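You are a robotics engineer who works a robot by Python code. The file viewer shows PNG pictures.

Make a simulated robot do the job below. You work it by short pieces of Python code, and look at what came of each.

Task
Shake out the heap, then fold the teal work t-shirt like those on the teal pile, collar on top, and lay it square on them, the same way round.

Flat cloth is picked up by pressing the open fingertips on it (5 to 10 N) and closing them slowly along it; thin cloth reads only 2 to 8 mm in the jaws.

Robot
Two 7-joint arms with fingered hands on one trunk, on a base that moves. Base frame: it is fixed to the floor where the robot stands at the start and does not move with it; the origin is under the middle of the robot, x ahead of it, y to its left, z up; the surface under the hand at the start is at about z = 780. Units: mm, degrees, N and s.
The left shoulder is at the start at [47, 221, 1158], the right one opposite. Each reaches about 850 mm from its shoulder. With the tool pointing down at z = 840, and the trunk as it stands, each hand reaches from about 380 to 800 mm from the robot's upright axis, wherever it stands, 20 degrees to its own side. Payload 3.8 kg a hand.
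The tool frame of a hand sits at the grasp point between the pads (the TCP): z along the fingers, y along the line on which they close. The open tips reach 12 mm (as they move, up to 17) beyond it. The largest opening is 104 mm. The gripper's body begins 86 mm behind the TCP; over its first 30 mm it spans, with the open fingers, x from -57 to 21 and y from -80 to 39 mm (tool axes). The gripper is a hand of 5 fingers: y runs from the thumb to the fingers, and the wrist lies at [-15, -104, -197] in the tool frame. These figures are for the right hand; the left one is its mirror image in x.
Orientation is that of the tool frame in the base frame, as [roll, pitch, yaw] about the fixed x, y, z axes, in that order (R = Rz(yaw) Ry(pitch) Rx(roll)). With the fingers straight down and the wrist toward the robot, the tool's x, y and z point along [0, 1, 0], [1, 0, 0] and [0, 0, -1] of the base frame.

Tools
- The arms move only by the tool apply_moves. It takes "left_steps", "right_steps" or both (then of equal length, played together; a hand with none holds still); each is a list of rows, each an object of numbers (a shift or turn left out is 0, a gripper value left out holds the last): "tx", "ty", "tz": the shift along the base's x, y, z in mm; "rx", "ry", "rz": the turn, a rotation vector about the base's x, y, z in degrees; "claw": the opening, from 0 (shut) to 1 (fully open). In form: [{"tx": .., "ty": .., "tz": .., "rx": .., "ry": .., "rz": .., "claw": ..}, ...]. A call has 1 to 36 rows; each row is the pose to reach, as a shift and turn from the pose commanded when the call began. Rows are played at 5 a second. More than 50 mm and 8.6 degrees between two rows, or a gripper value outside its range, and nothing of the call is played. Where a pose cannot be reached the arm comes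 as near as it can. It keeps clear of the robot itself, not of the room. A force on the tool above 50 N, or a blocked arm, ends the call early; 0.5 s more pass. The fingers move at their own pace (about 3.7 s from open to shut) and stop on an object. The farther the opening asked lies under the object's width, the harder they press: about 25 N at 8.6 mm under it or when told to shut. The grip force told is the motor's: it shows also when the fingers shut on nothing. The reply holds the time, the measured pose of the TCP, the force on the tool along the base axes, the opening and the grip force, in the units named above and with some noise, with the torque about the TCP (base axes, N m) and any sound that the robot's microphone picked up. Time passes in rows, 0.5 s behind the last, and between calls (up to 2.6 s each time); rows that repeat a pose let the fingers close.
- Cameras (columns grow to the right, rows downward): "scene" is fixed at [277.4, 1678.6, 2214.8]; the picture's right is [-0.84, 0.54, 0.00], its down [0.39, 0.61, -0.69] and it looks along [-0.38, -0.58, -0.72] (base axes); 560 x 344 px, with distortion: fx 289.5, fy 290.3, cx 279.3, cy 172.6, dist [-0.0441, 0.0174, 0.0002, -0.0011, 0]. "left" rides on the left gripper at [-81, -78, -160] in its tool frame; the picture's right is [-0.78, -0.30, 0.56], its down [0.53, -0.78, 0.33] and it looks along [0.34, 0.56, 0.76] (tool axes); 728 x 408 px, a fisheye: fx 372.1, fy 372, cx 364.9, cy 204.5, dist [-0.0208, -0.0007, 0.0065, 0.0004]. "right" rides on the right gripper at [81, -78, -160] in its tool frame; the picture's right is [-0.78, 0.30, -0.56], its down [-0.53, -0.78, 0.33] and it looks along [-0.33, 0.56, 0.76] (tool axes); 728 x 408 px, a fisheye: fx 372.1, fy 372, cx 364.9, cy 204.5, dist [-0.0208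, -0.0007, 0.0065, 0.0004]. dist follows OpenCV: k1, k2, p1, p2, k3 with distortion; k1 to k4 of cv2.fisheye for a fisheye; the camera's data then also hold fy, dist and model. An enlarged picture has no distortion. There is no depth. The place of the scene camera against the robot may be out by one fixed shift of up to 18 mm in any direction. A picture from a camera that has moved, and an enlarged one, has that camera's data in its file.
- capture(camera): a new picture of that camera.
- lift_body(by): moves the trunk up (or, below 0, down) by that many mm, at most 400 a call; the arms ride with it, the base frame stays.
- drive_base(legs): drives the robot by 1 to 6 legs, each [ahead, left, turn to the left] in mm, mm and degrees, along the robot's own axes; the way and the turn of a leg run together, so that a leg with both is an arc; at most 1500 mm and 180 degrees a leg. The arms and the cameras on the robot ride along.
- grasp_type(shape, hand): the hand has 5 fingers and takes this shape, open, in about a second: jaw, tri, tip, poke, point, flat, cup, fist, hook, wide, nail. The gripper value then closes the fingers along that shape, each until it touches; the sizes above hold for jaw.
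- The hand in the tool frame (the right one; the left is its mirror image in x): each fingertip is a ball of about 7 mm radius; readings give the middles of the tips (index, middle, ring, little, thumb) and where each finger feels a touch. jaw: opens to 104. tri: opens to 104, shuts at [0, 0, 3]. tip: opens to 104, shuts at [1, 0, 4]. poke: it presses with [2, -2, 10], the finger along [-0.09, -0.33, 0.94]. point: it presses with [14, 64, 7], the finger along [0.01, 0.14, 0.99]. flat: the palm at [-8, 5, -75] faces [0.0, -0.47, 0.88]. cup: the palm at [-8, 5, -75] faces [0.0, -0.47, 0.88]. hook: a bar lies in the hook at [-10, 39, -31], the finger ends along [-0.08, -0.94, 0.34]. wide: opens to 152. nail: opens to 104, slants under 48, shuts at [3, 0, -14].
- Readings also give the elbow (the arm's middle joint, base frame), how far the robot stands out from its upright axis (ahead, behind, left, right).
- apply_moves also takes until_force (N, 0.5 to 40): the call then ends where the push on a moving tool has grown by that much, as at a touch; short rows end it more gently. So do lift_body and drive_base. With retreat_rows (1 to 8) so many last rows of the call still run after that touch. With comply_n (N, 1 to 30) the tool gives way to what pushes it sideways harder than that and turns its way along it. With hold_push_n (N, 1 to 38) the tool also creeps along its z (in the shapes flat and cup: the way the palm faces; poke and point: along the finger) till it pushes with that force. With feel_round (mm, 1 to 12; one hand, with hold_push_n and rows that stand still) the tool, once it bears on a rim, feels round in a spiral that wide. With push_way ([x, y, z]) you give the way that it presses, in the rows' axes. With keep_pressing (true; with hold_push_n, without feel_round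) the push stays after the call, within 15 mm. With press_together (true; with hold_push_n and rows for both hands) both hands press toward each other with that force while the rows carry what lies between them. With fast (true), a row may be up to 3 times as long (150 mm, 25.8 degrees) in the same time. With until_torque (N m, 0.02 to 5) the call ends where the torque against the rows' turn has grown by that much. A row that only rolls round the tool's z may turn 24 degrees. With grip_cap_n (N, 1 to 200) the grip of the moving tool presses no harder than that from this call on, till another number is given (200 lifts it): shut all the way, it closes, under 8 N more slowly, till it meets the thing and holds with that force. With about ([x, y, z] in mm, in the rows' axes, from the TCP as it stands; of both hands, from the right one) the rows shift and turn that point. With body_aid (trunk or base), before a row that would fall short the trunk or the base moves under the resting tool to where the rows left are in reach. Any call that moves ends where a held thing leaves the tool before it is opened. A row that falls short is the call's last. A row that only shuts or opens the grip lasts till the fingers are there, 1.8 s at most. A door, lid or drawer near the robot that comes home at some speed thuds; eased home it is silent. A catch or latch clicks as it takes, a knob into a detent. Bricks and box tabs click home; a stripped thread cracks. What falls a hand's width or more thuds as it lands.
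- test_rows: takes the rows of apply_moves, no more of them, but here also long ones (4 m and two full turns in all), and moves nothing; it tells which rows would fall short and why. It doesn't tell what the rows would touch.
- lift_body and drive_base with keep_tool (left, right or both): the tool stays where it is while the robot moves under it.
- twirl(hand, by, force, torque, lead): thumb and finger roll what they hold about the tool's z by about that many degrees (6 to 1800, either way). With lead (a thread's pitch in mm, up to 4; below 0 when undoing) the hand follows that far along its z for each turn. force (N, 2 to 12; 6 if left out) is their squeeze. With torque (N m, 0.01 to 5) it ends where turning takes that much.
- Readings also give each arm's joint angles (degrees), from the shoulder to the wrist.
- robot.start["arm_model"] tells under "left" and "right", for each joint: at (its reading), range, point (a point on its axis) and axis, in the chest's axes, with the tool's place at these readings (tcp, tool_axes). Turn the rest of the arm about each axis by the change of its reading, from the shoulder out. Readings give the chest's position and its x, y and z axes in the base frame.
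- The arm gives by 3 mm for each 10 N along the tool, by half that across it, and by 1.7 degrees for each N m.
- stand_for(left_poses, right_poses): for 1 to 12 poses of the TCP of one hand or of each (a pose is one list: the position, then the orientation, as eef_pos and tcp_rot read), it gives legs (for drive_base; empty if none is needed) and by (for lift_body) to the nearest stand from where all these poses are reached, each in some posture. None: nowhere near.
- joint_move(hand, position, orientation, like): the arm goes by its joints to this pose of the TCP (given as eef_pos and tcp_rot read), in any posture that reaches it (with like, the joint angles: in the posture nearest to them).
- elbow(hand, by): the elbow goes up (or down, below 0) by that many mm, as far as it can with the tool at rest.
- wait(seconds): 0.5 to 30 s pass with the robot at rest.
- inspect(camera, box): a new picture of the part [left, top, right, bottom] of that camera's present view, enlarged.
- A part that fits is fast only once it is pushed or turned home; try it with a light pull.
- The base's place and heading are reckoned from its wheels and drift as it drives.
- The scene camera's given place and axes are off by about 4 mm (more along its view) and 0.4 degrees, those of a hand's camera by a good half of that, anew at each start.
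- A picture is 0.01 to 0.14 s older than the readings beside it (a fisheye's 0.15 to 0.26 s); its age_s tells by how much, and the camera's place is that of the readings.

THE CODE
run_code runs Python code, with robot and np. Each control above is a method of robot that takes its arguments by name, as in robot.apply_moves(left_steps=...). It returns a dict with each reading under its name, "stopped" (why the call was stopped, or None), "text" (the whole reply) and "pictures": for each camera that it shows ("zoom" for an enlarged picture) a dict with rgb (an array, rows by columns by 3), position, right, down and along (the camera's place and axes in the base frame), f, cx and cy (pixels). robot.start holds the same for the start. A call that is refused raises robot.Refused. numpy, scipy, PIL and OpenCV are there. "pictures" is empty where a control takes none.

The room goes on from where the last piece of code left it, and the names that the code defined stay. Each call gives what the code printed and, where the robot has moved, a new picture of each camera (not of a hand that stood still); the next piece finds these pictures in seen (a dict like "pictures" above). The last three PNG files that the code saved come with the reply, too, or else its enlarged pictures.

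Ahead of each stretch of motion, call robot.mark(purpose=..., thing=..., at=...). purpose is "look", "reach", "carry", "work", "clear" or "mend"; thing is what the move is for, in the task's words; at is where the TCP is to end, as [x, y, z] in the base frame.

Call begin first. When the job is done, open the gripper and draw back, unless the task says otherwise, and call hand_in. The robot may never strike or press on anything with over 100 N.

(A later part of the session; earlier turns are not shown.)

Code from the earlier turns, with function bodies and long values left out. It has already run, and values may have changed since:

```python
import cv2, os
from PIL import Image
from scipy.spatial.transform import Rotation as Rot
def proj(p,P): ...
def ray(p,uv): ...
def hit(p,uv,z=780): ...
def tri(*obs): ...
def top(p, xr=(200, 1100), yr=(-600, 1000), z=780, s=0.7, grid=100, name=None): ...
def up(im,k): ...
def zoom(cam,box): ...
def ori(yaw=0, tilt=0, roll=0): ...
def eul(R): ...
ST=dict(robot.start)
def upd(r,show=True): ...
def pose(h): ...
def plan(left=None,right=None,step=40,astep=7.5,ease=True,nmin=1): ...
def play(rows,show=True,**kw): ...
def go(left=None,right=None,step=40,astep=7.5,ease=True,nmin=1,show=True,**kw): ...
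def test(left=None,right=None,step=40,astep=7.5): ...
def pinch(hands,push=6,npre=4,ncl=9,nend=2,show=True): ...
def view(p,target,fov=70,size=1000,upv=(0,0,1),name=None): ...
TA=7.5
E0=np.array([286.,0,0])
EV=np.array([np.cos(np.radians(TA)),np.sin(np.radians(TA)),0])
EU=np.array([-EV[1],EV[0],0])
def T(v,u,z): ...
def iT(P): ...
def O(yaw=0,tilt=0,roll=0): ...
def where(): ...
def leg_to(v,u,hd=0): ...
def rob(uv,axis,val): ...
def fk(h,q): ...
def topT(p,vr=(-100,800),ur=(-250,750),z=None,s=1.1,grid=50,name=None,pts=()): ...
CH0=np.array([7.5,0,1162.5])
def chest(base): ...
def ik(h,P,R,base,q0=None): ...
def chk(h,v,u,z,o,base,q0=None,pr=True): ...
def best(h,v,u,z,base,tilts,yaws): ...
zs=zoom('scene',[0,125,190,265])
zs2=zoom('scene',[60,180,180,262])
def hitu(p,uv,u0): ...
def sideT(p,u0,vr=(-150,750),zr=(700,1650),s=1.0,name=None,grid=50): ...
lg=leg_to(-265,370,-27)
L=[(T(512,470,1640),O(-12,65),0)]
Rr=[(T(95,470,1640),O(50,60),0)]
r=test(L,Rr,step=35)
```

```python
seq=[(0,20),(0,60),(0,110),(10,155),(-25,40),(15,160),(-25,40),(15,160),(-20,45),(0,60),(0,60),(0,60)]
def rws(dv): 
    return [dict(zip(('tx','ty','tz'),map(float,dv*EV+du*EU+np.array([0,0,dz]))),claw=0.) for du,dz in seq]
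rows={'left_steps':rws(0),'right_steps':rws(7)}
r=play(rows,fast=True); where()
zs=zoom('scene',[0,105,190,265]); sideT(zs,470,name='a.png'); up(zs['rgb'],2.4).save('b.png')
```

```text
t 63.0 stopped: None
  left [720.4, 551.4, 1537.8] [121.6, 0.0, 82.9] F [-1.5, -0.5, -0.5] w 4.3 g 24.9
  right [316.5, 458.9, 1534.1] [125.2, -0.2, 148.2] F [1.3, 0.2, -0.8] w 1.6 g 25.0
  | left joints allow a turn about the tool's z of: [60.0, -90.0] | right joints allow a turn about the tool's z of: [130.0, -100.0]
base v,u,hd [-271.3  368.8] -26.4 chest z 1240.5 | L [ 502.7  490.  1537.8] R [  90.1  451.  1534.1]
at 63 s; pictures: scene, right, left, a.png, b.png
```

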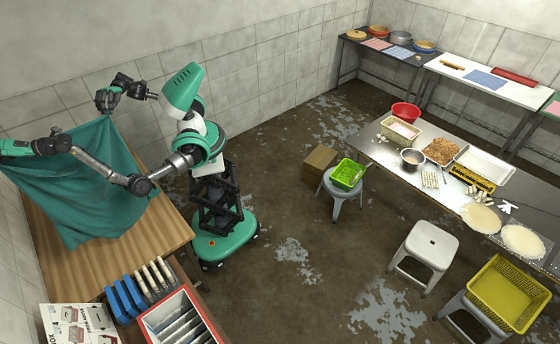

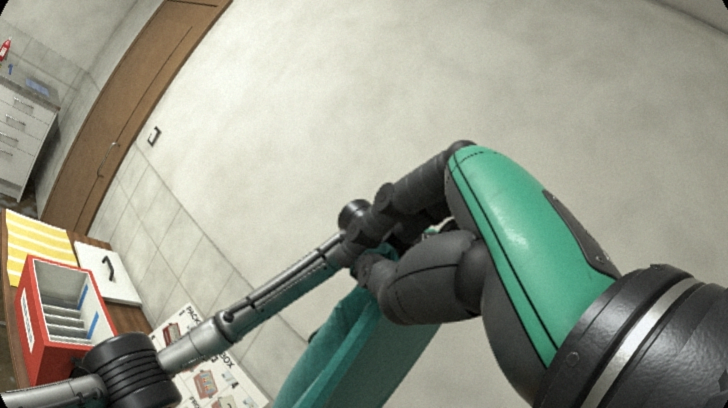

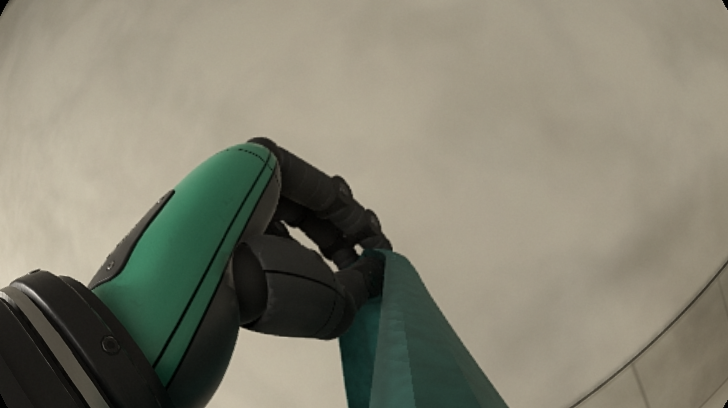

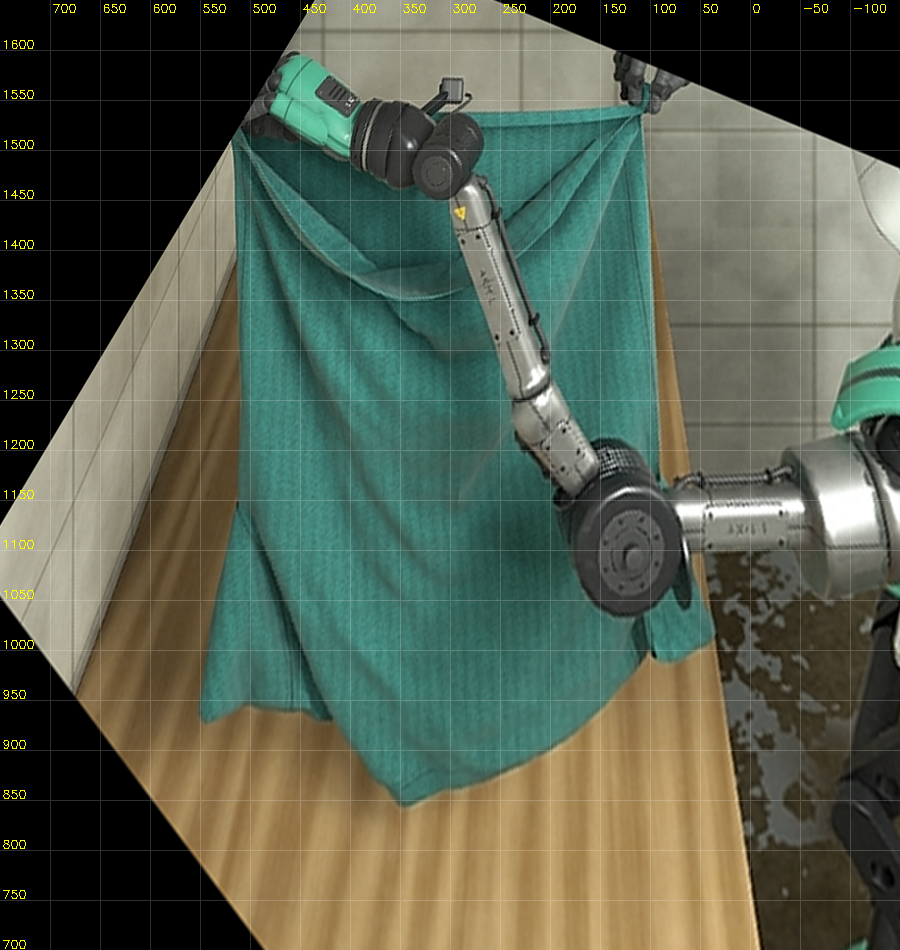

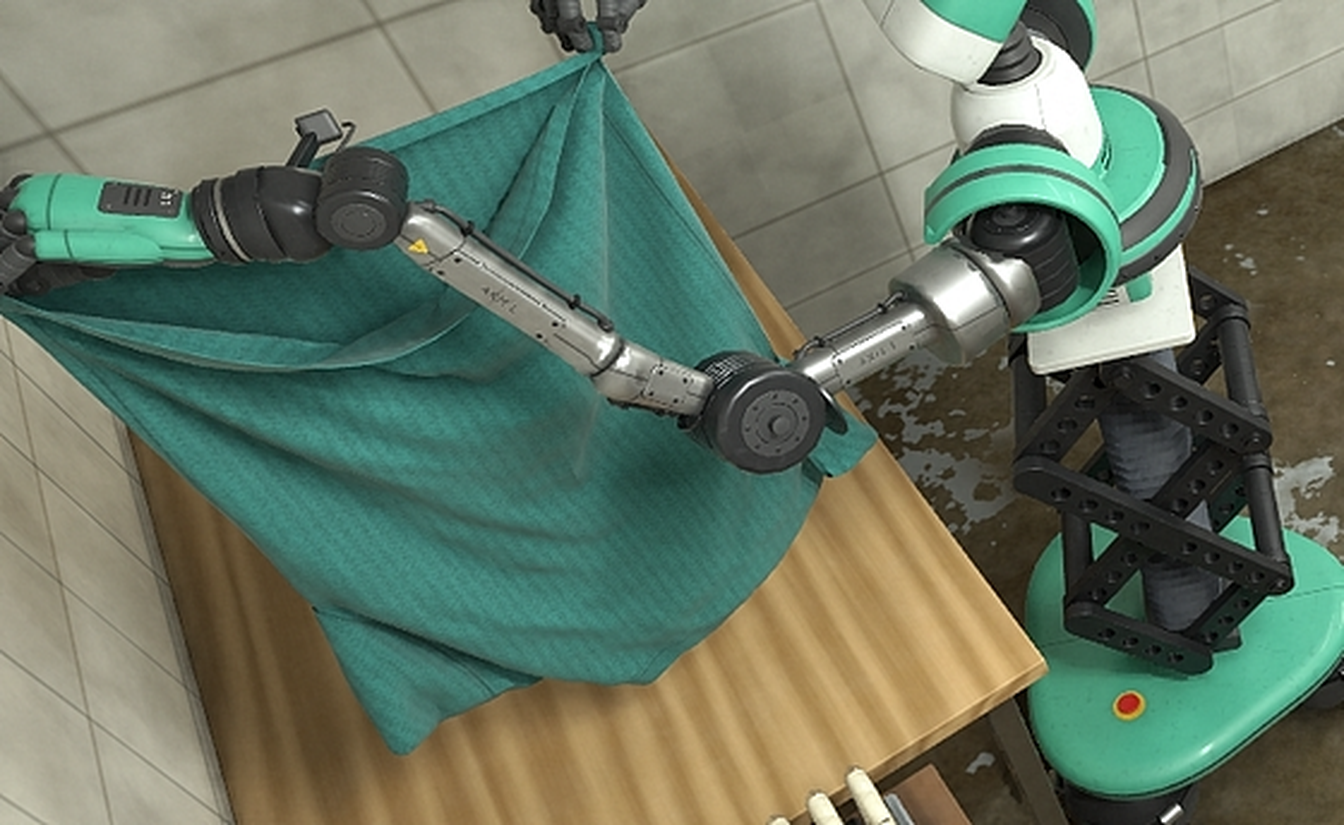

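```python
b=ST['robot x, y, heading']; Rb=Rot.from_euler('z',b[2],degrees=True).as_matrix()
print(Rb.T@(np.array(ST['chest position'])-np.array([b[0],b[1],0])),np.degrees(np.arcsin(-ST['chest axes'][0][2])))
def chest(base):
    v,u,hd,dz=base; Rz=Rot.from_euler('z',hd+TA,degrees=True).as_matrix()
    return T(v,u,dz)+Rz@(CH0+np.array([-0.27*dz,0,0])), Rz@Rot.from_euler('y',7.44-0.0527*dz,degrees=True).as_matrix()
VF,VN=518,102
L=[(T(512,570,1530),O(-12,58),0),(T(VF,625,1500),O(-10,58),0),(T(VF,560,1430),O(-12,55),0),(T(VF,240,1140),O(-25,45),0)]
Rr=[(T(98,555,1528),O(55,58),0),(T(VN,622,1498),O(58,60),0),(T(VN,558,1428),O(56,55),0),(T(VN,240,1138),O(48,25),0)]
r=test(L,Rr,step=25)
for base in[(-265,80,-27,-100)]:
    chk('left',VF,240,1140,(-25,45),base);chk('right',VN,240,1138,(48,25),base)
    chk('left',VF,-110,815,(-30,25),base);chk('right',VN,-110,815,(40,5),base)
chk('left',VF,240,1140,(-25,45),(-265,80,-27,78));chk('right',VN,240,1138,(48,25),(-265,80,-27,78));
```

```text
[ -10.9    0.2 1240.5] 3.2618915937275266
30 rows: every row is in reach
left fingertips at the last pose, as now bent (base frame): [[778.0, 293.0, 1146.0], [781.0, 311.0, 1144.0], [781.0, 329.0, 1144.0], [779.0, 346.0, 1154.0], [770.0, 304.0, 1142.0]]
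right fingertips at the last pose, as now bent (base frame): [[352.0, 262.0, 1138.0], [373.0, 257.0, 1139.0], [380.0, 239.0, 1139.0], [391.0, 228.0, 1151.0], [359.0, 254.0, 1142.0]]
left (518, 240, 1140) (-25, 45) (-265, 80, -27, -100) err 0 [ 52.  67.   3.  94.  63. -52.   5.] elbow [106. 442. 986.]
right (102, 240, 1138) (48, 25) (-265, 80, -27, -100) err 0 [104. -19. -53. 101.  57. -78.  38.] elbow [  -8. -167. 1077.]
left (518, -110, 815) (-30, 25) (-265, 80, -27, -100) err 0 [ 63.  23. -38.  69.  18. -45.  29.] elbow [149. 229. 898.]
right (102, -110, 815) (40, 5) (-265, 80, -27, -100) err 0 [ 47.  37. -43. 128.  59. -76.  -2.] elbow [-231. -362.  863.]
left (518, 240, 1140) (-25, 45) (-265, 80, -27, 78) err 0 [ 24.  73. -12.  90.  55. -18.  19.] elbow [  37.  485. 1163.]
right (102, 240, 1138) (48, 25) (-265, 80, -27, 78) err 0 [ 61. -11. -67. 110.  36. -69.  26.] elbow [ -89. -168. 1096.]
at 66 s; pictures: scene
```

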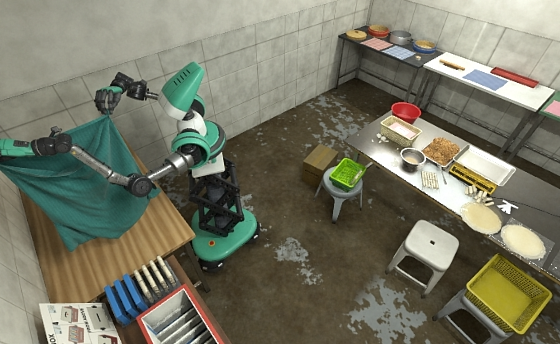

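```python
robot.mark(purpose='work',thing='lay the teal work t-shirt flat, print down',at=list(T(VN,-110,815)))
r=go(L[:2],Rr[:2],step=22,show=False)
r=go(L[2:],Rr[2:],step=25); where()
zs=zoom('scene',[20,140,200,280]); up(zs['rgb'],2.4).save('a.png'); topT(zs,name='b.png');
```

```text
t 73.9 stopped: None
  left [767.6, 304.7, 1139.6] [135.4, -0.2, 72.4] F [-1.3, -0.1, -0.7] w 3.5 g 25.1
  right [355.1, 250.4, 1138.1] [154.6, -0.4, 145.9] F [1.7, 0.3, -0.3] w 1.6 g 24.8
  | left joints allow a turn about the tool's z of: [90.0, -110.0] | right joints allow a turn about the tool's z of: [0.0, -180.0]
base v,u,hd [-271.3  368.8] -26.3 chest z 1240.9 | L [ 517.3  239.2 1139.6] R [ 101.2  239.2 1138.1]
at 74 s; pictures: scene, right, left, a.png, b.png
```

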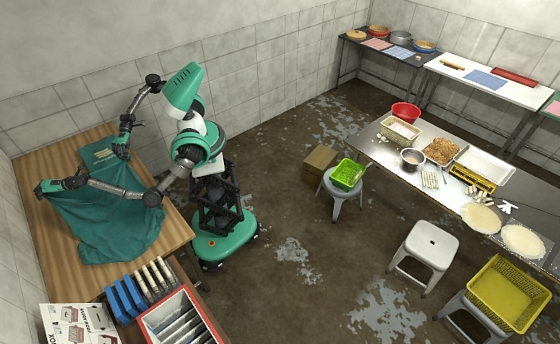

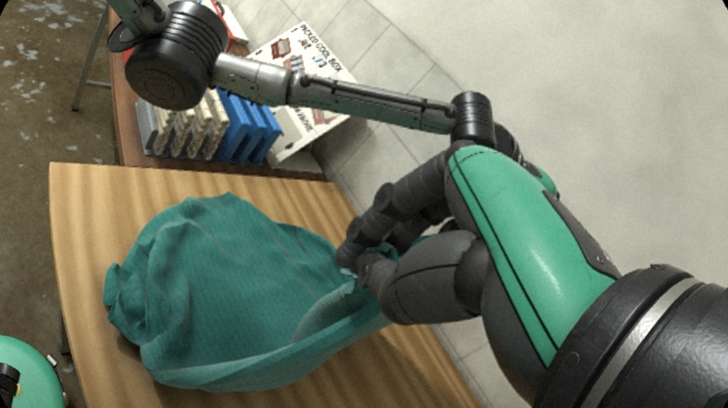

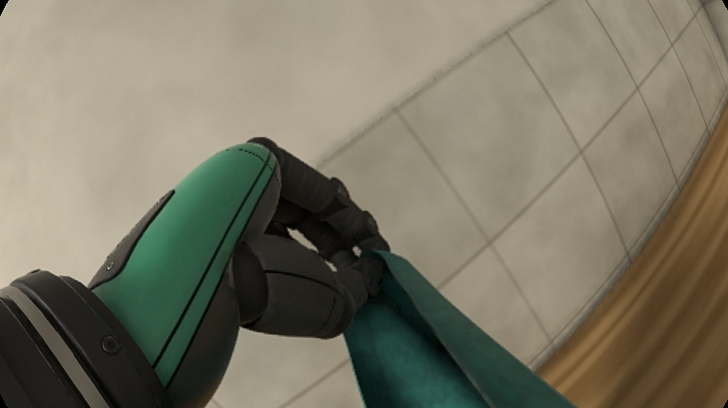

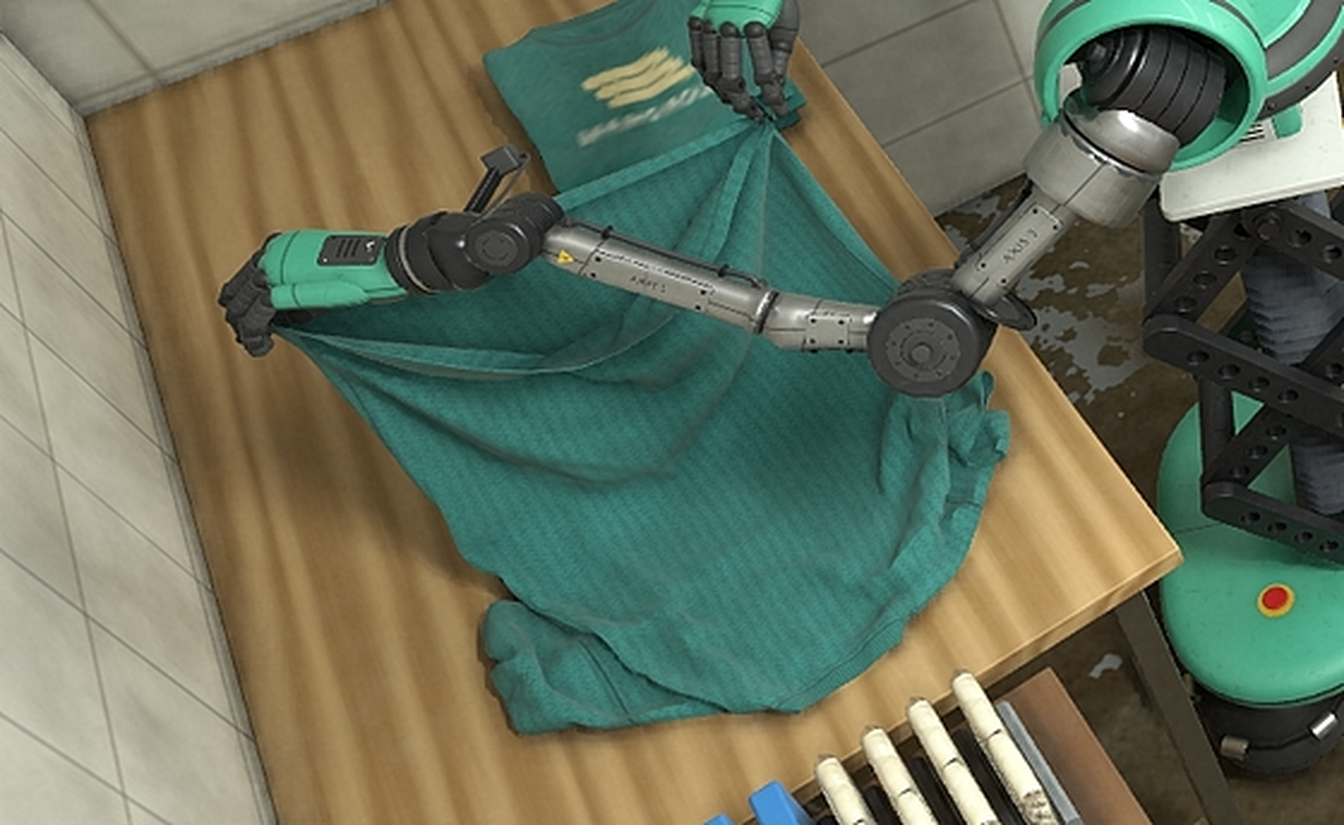

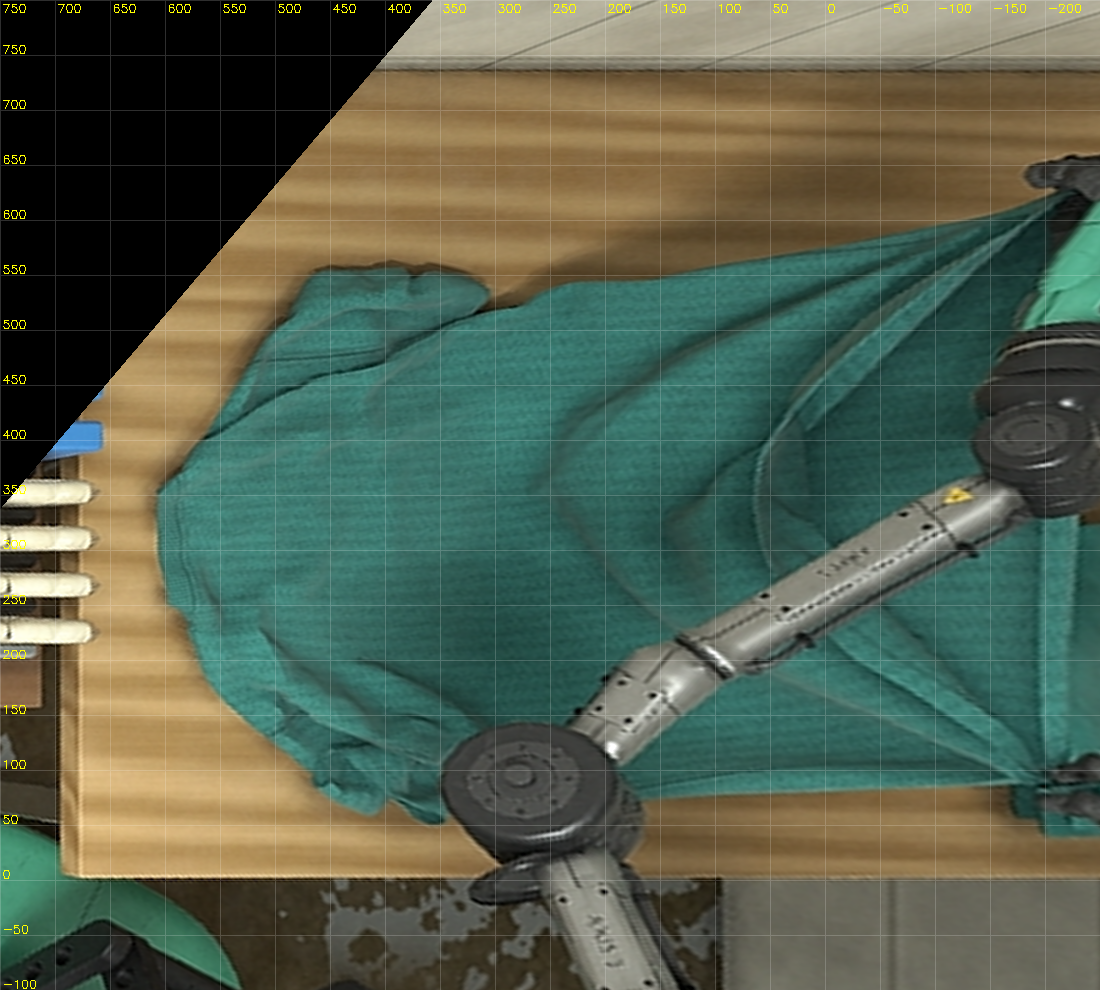

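```python
lg=leg_to(-265,100,-26); print(lg)
upd(robot.drive_base(legs=[lg],keep_tool='both')); where()
upd(robot.lift_body(by=-160,keep_tool='both')); where()
print(ST['left_joint angles'],ST['right_joint angles'],iT(ST['left_elbow']),iT(ST['right_elbow']))
L=[(T(VF,-40,880),O(-30,30),0),(T(VF,-115,815),O(-30,25),0)]
Rr=[(T(VN,-40,880),O(40,8),0),(T(VN,-115,815),O(38,3),0)]
r=test(L,Rr,step=25)
```

```text
[124.09480775904127, -238.48432466314713, 0.3000000000000007]
t 80.9 stopped: None
  left [769.9, 301.6, 1139.9] [135.0, 0.0, 72.3] F [-1.4, -0.2, -0.6] w 3.5 g 25.2
  right [356.8, 248.5, 1137.9] [154.7, -0.2, 145.2] F [1.4, 0.2, -0.3] w 1.6 g 24.8
base v,u,hd [-258.1  100.2] -26.1 chest z 1240.2 | L [ 519.1  235.9 1139.9] R [ 102.6  237.1 1137.9]
t 83.9 stopped: None
  left [769.6, 301.5, 1140.7] [134.9, 0.2, 72.2] F [-1.5, -0.3, -0.7] w 3.5 g 25.3
  right [356.9, 248.4, 1138.9] [154.4, -0.1, 145.2] F [1.4, 0.2, -0.5] w 1.6 g 24.7
base v,u,hd [-258.1  100.2] -26.1 chest z 1073.3 | L [ 518.8  235.8 1140.7] R [ 102.7  237.  1138.9]
[54.0, 71.5, -4.2, 97.1, 62.8, -46.8, 12.0] [136.2, 2.3, -74.3, 106.8, 80.2, -47.9, 53.5] [ 102.7  473.6 1010.9] [ -62.4 -228.  1227.1]
21 rows: every row is in reach
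left fingertips at the last pose, as now bent (base frame): [[825.0, -58.0, 816.0], [829.0, -41.0, 815.0], [830.0, -24.0, 817.0], [834.0, -8.0, 829.0], [818.0, -47.0, 817.0]]
right fingertips at the last pose, as now bent (base frame): [[400.0, -89.0, 811.0], [419.0, -98.0, 809.0], [424.0, -116.0, 813.0], [436.0, -126.0, 826.0], [407.0, -97.0, 816.0]]
at 84 s; pictures: scene, left
```

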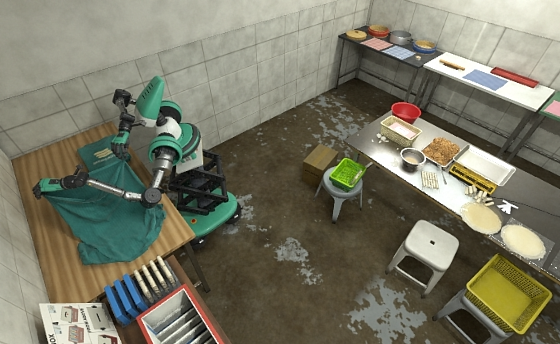

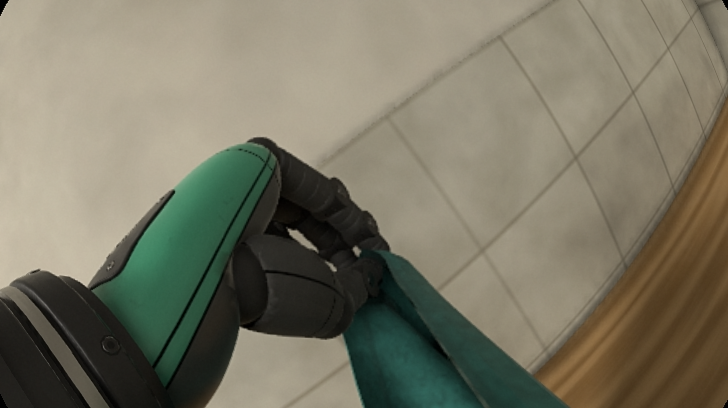

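```python
L=[(T(VF,-30,880),O(-30,30),0),(T(VF,-100,815),O(-30,25),0)]
Rr=[(T(VN,-30,880),O(35,8),0),(T(VN,-100,815),O(28,2),0)]
r=go(L,Rr,step=25); where()
print(ST['left_joint angles'],ST['right_joint angles'],iT(ST['left_elbow']),iT(ST['right_elbow']))
zs=zoom('scene',[40,140,190,275]); up(zs['rgb'],2.4).save('a.png'); topT(zs,name='b.png')
zr=zoom('right',[100,100,500,408]); up(zr['rgb'],1.3).save('c.png')
```

```text
t 90.4 stopped: None
  left [813.0, -32.3, 813.9] [154.7, -0.5, 67.4] F [-1.3, 0.1, -0.4] w 3.5 g 25.5
  right [399.8, -84.0, 813.8] [178.1, -0.1, 125.8] F [1.3, 0.2, 0.3] w 1.6 g 24.9
  | left joints allow a turn about the tool's z of: [70.0, -80.0] | right joints allow a turn about the tool's z of: [130.0, -200.0]
base v,u,hd [-258.1  100.2] -26.1 chest z 1072.8 | L [ 518.3 -100.8  813.9] R [101.9 -98.1 813.8]
[63.3, 20.6, -37.2, 69.0, 14.8, -44.8, 28.7] [113.3, 49.9, -110.2, 132.5, 60.6, -43.6, 41.0] [148.3 238.6 899. ] [-191.3 -411.4 1087.1]
at 91 s; pictures: scene, right, left, a.png, b.png, c.png
```

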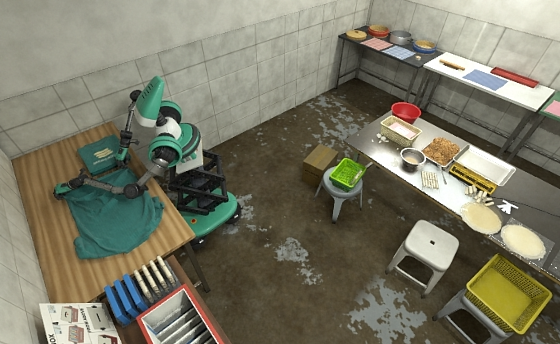

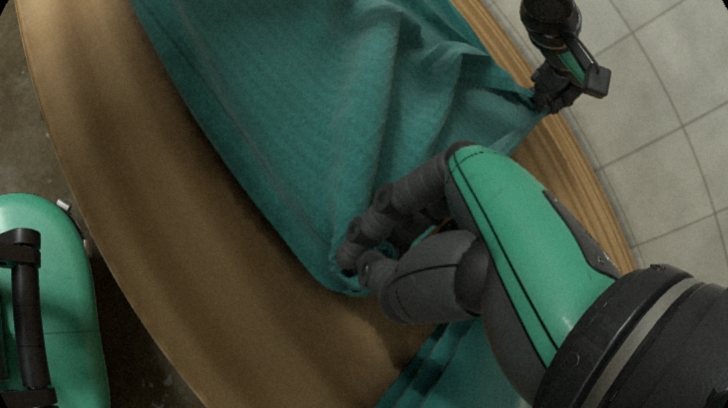

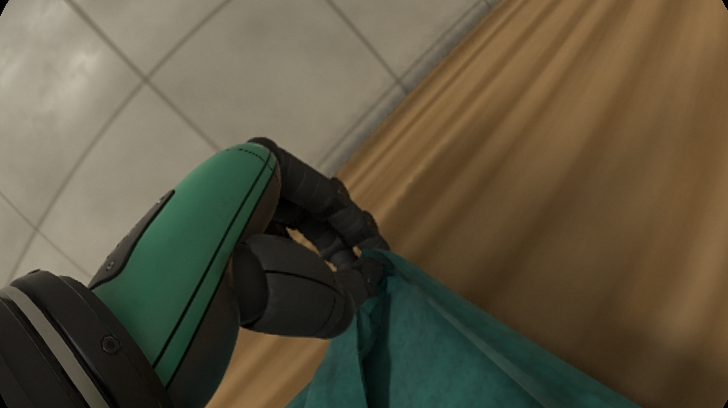

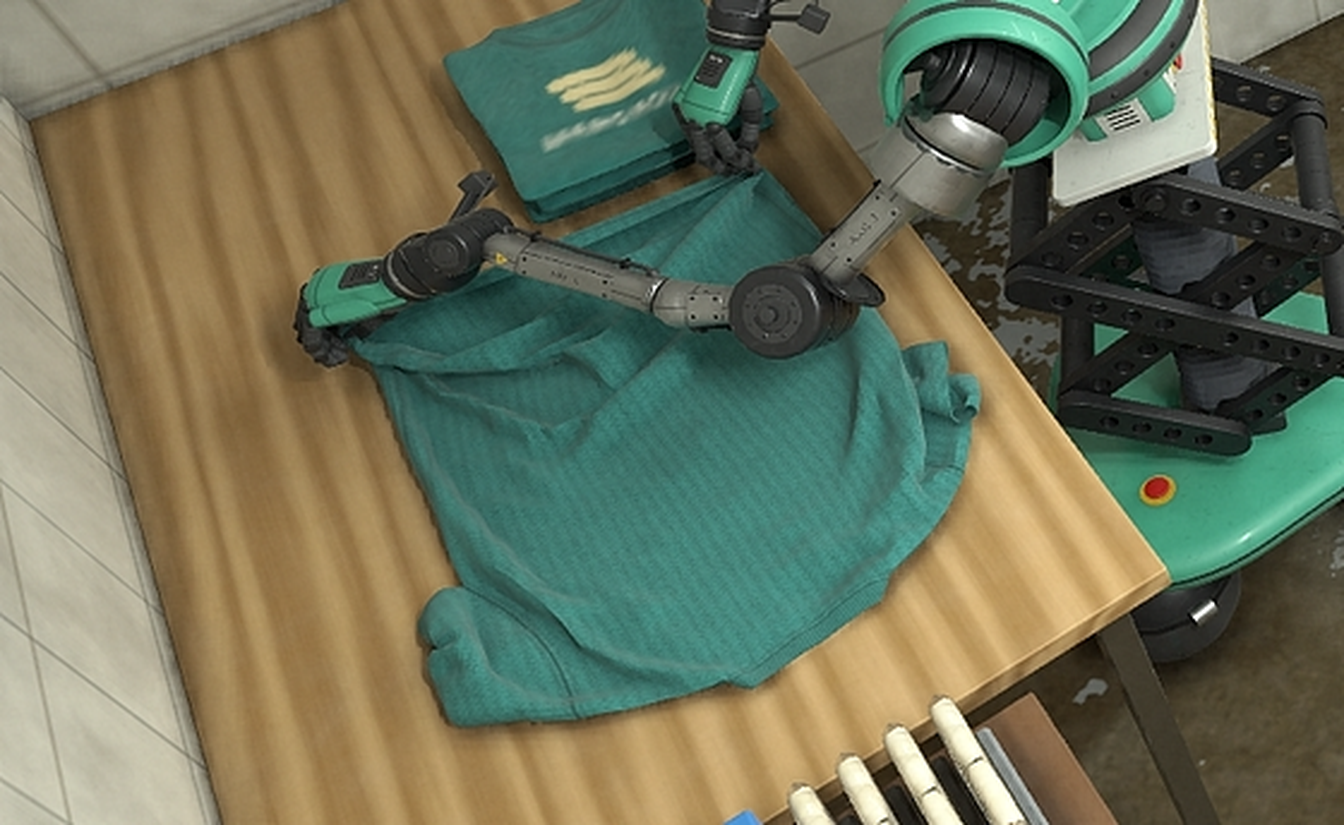

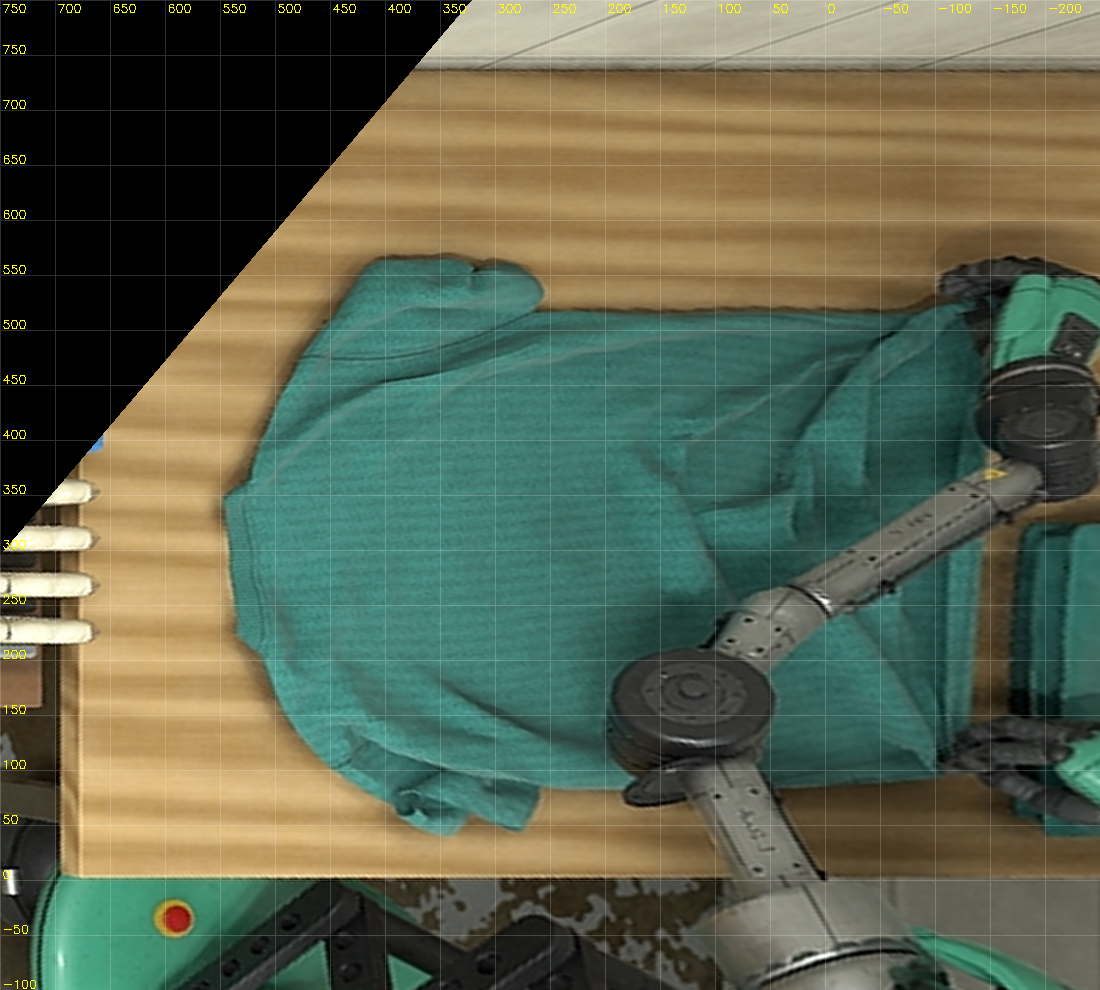

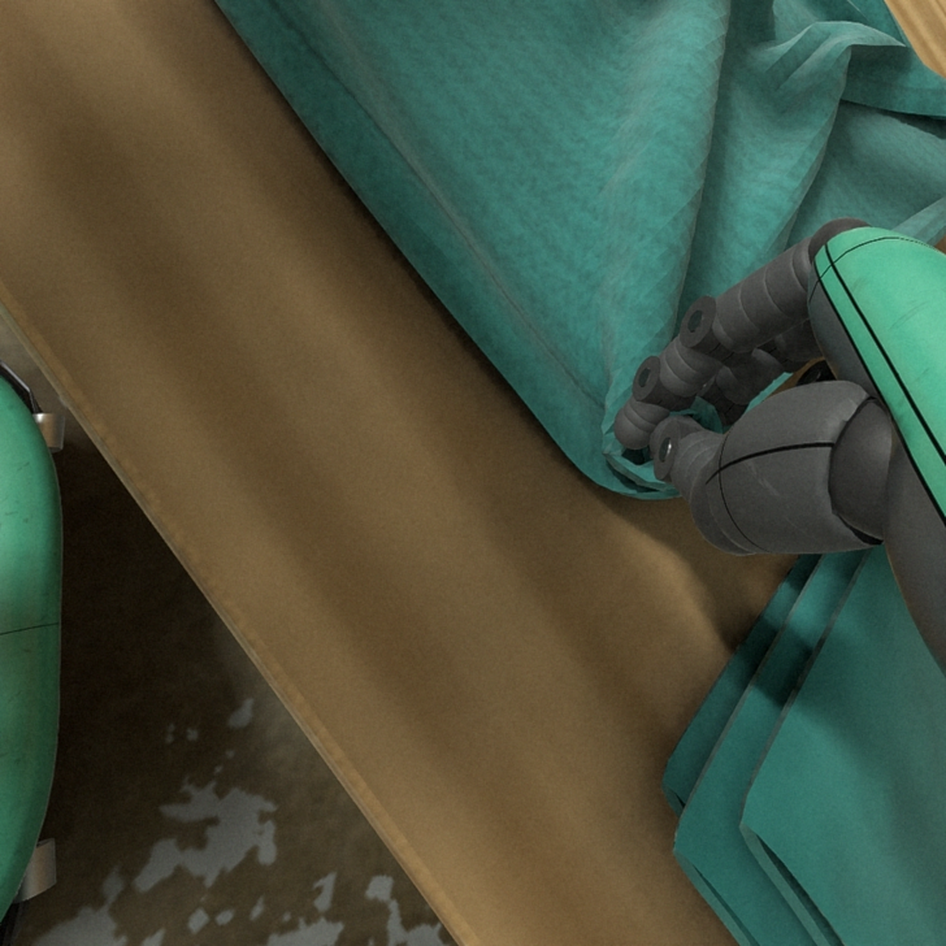

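```python
robot.mark(purpose='clear',thing='near hem corner of the teal work t-shirt',at=list(T(85,-85,865)))
rows=plan(None,[(T(98,-100,808),O(26,0),.15),(T(92,-102,812),O(24,0),.45),(T(85,-90,870),O(12,0),.9)],step=12,astep=4)
r=play(rows); where()
zr=zoom('right',[100,100,500,408]); up(zr['rgb'],1.3).save('a.png')
topT(zr,vr=(0,330),ur=(-200,130),s=3,grid=20,name='b.png')
zs=zoom('scene',[70,160,160,220]); up(zs['rgb'],2).save('c.png')
```

```text
t 92.6 stopped: None
  left [813.8, -32.3, 814.5] [155.1, -0.2, 67.4] F [0.1, 0.2, -0.2] w 3.5 g 24.9
  right [381.9, -77.9, 870.3] [-179.9, -0.3, 109.2] F [0.2, 0.0, -0.3] w 74.5 g 0.1
  | right joints allow a turn about the tool's z of: [110.0, -220.0]
base v,u,hd [-258.   100.1] -26.1 chest z 1072.8 | L [ 519.1 -100.9  814.5] R [ 84.9 -89.8 870.3]
at 93 s; pictures: scene, right, a.png, b.png, c.png
```

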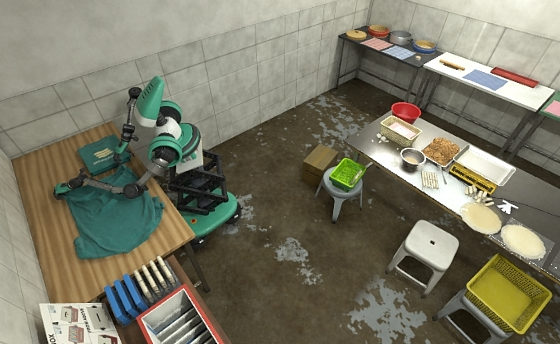

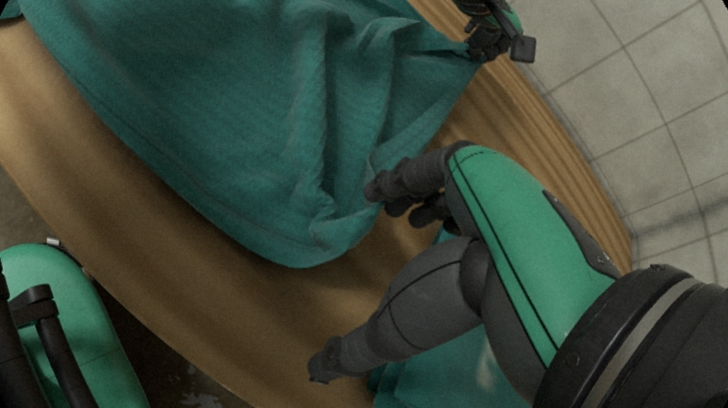

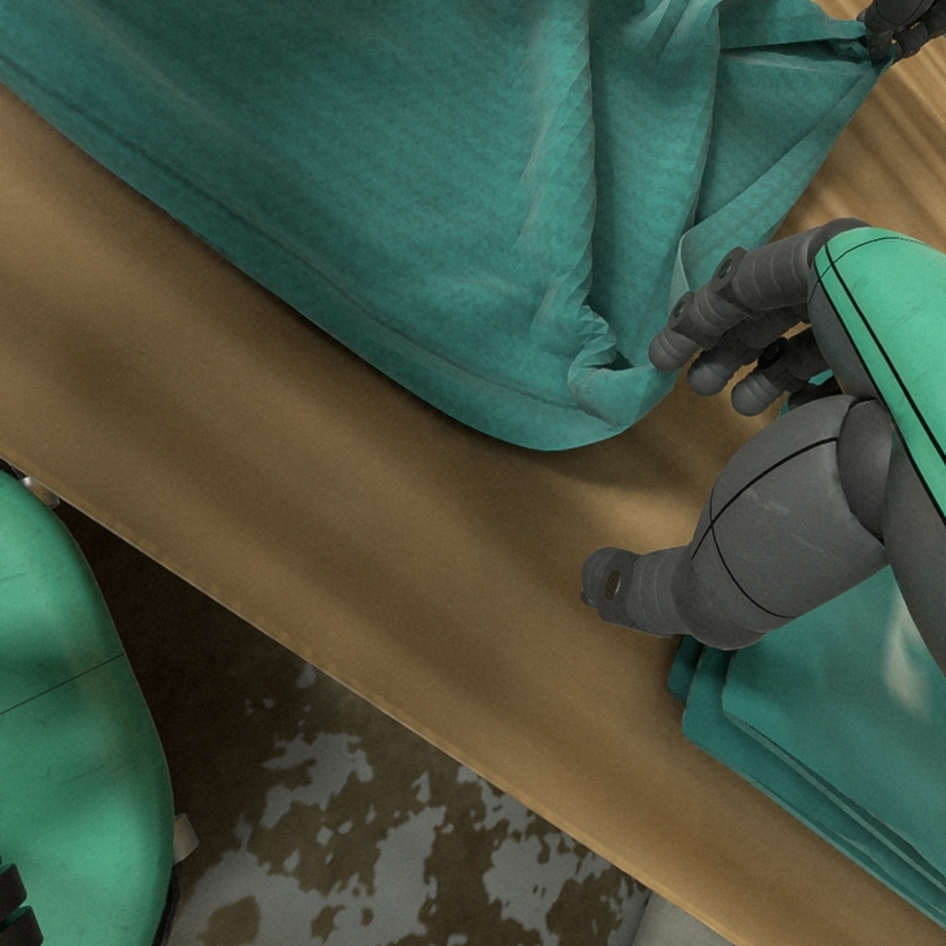

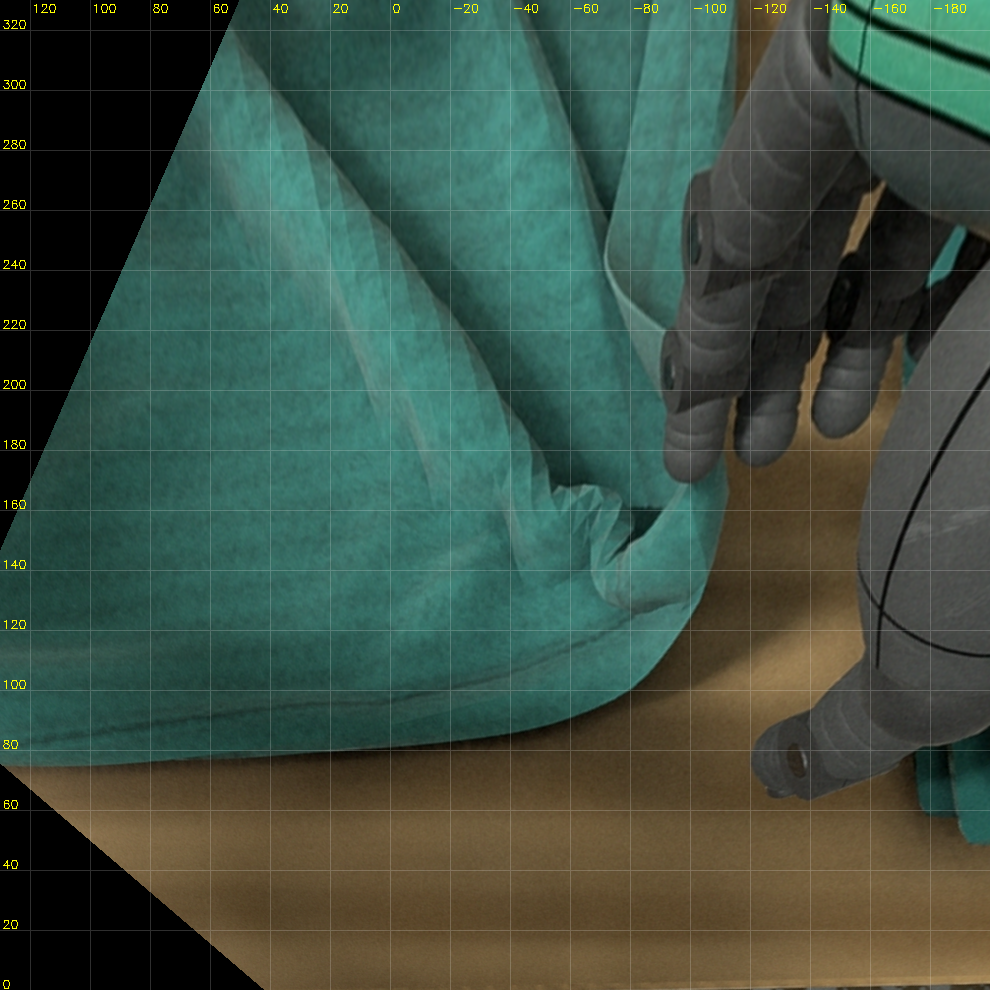

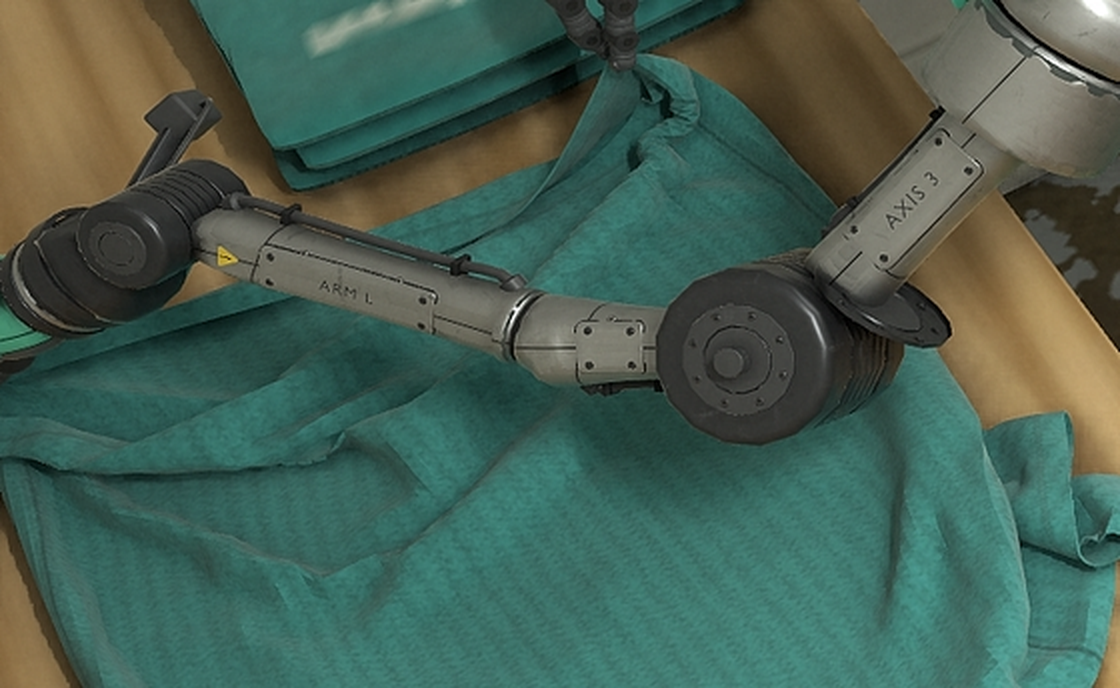

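```python
zr2=zoom('right',[280,170,400,290]); up(zr2['rgb'],1.5).save('a.png')
zs2=zoom('scene',[108,160,150,186]); up(zs2['rgb'],2).save('b.png')
```

```text
at 93 s; pictures: a.png, b.png
```

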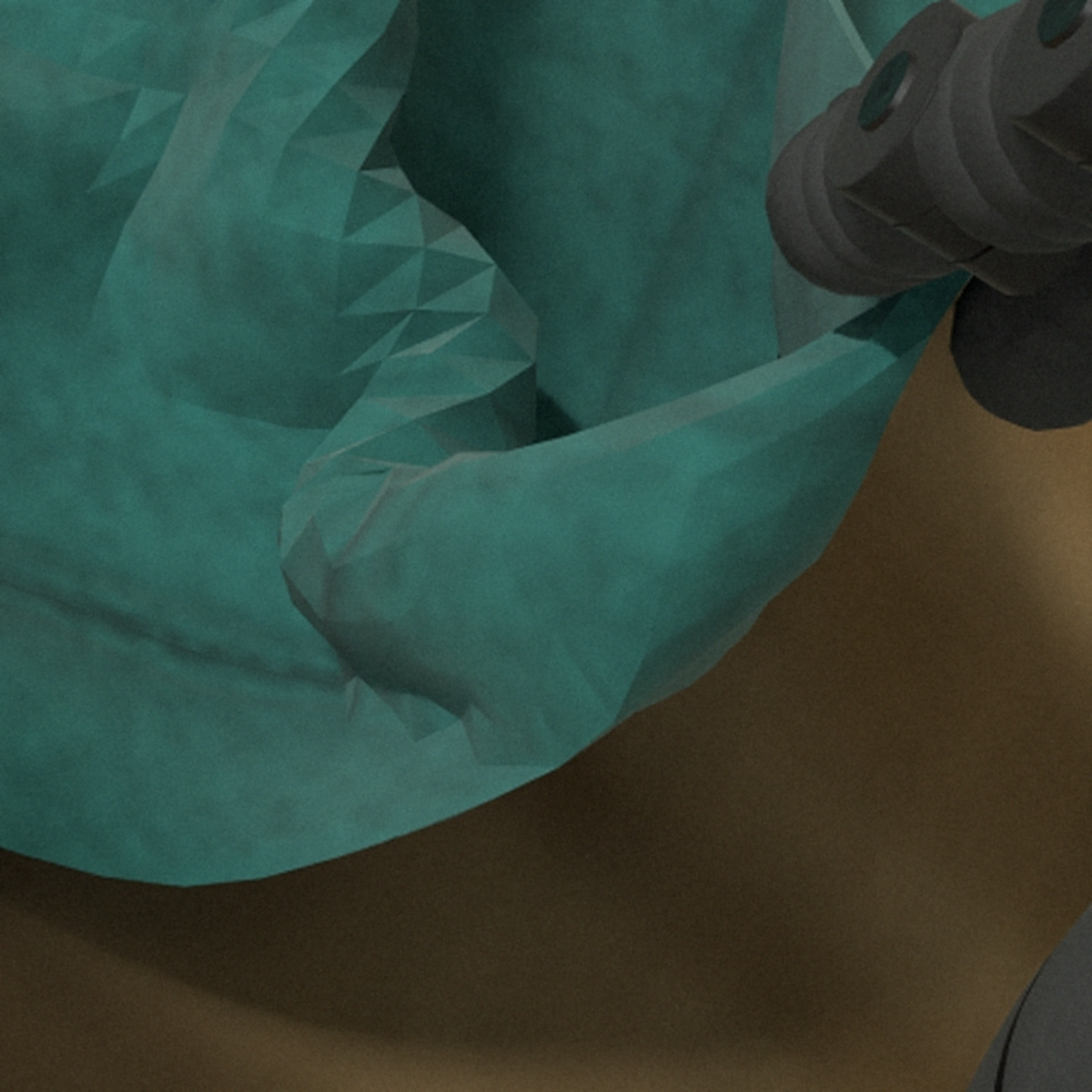

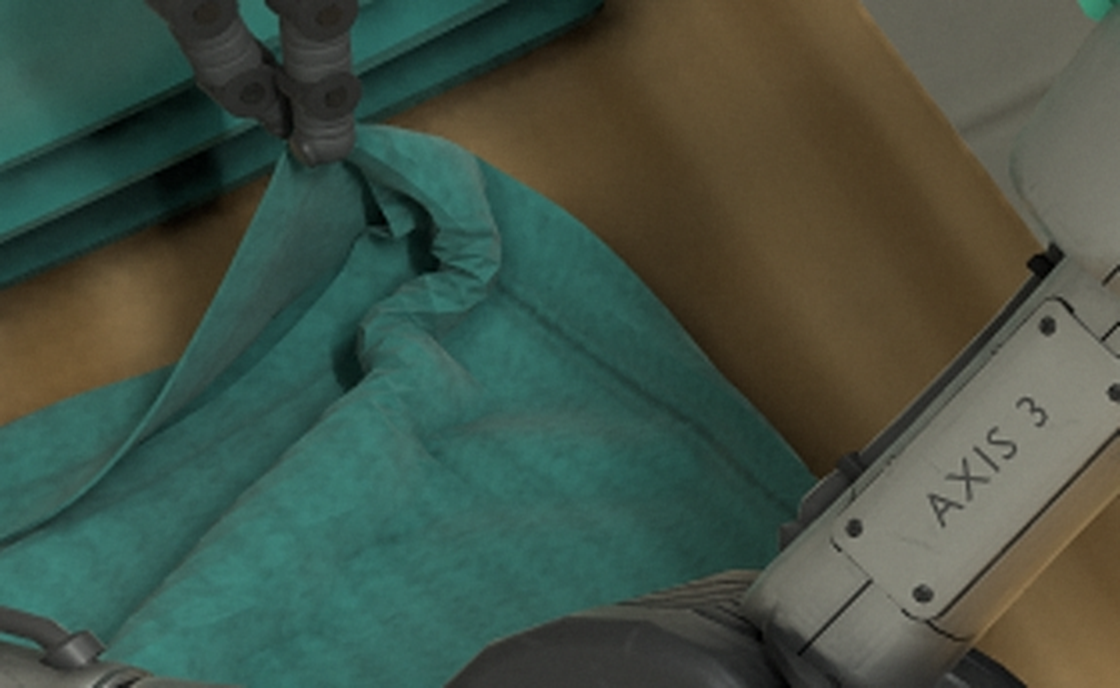

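```python
robot.mark(purpose='work',thing='smooth out the near hem corner of the teal work t-shirt',at=list(T(52,-86,795)))
r=go(None,[(T(125,-80,850),O(8,0),1.0),(T(130,-79,803),O(6,0),1.0)],step=20,nmin=5,show=False); print(r['right_width'],r['right_wrist_force'])
d=T(52,-86,0)-T(130,-79,0); n=10
rows=[dict(claw=1.)]*3+[dict(tx=float(d[0]*(i+1)/n),ty=float(d[1]*(i+1)/n),claw=float(1-.56*(i+1)/n)) for i in range(n)]
r=play({'right_steps':rows},hold_push_n=5); where()
zr=zoom('right',[100,100,500,408]); up(zr['rgb'],1.3).save('a.png')
topT(zr,vr=(-20,310),ur=(-200,130),s=3,grid=20,name='b.png')
zs=zoom('scene',[70,150,160,220]); up(zs['rgb'],2).save('c.png')
```

```text
99.8 [0.1, 0.1, 0.2]
t 98.2 stopped: None
  left [813.0, -32.6, 814.0] [155.1, -0.2, 67.4] F [-2.8, -0.1, -0.8] w 3.5 g 24.7
  right [351.5, -79.0, 795.4] [179.8, 0.5, 103.4] F [4.4, 0.7, 3.7] w 51.9 g 1.3
  | right hand out of reach, approached as far as the arm can: row 13 (row 13: joint 4 at its end (1 is at the shoulder); short by 0.0 mm and 0.0 degrees) | right joints allow a turn about the tool's z of: [0.0, -240.0]
base v,u,hd [-258.1  100.2] -26.1 chest z 1074.7 | L [ 518.2 -101.1  814. ] R [ 54.6 -86.9 795.4]
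at 98 s; pictures: scene, right, a.png, b.png, c.png
```

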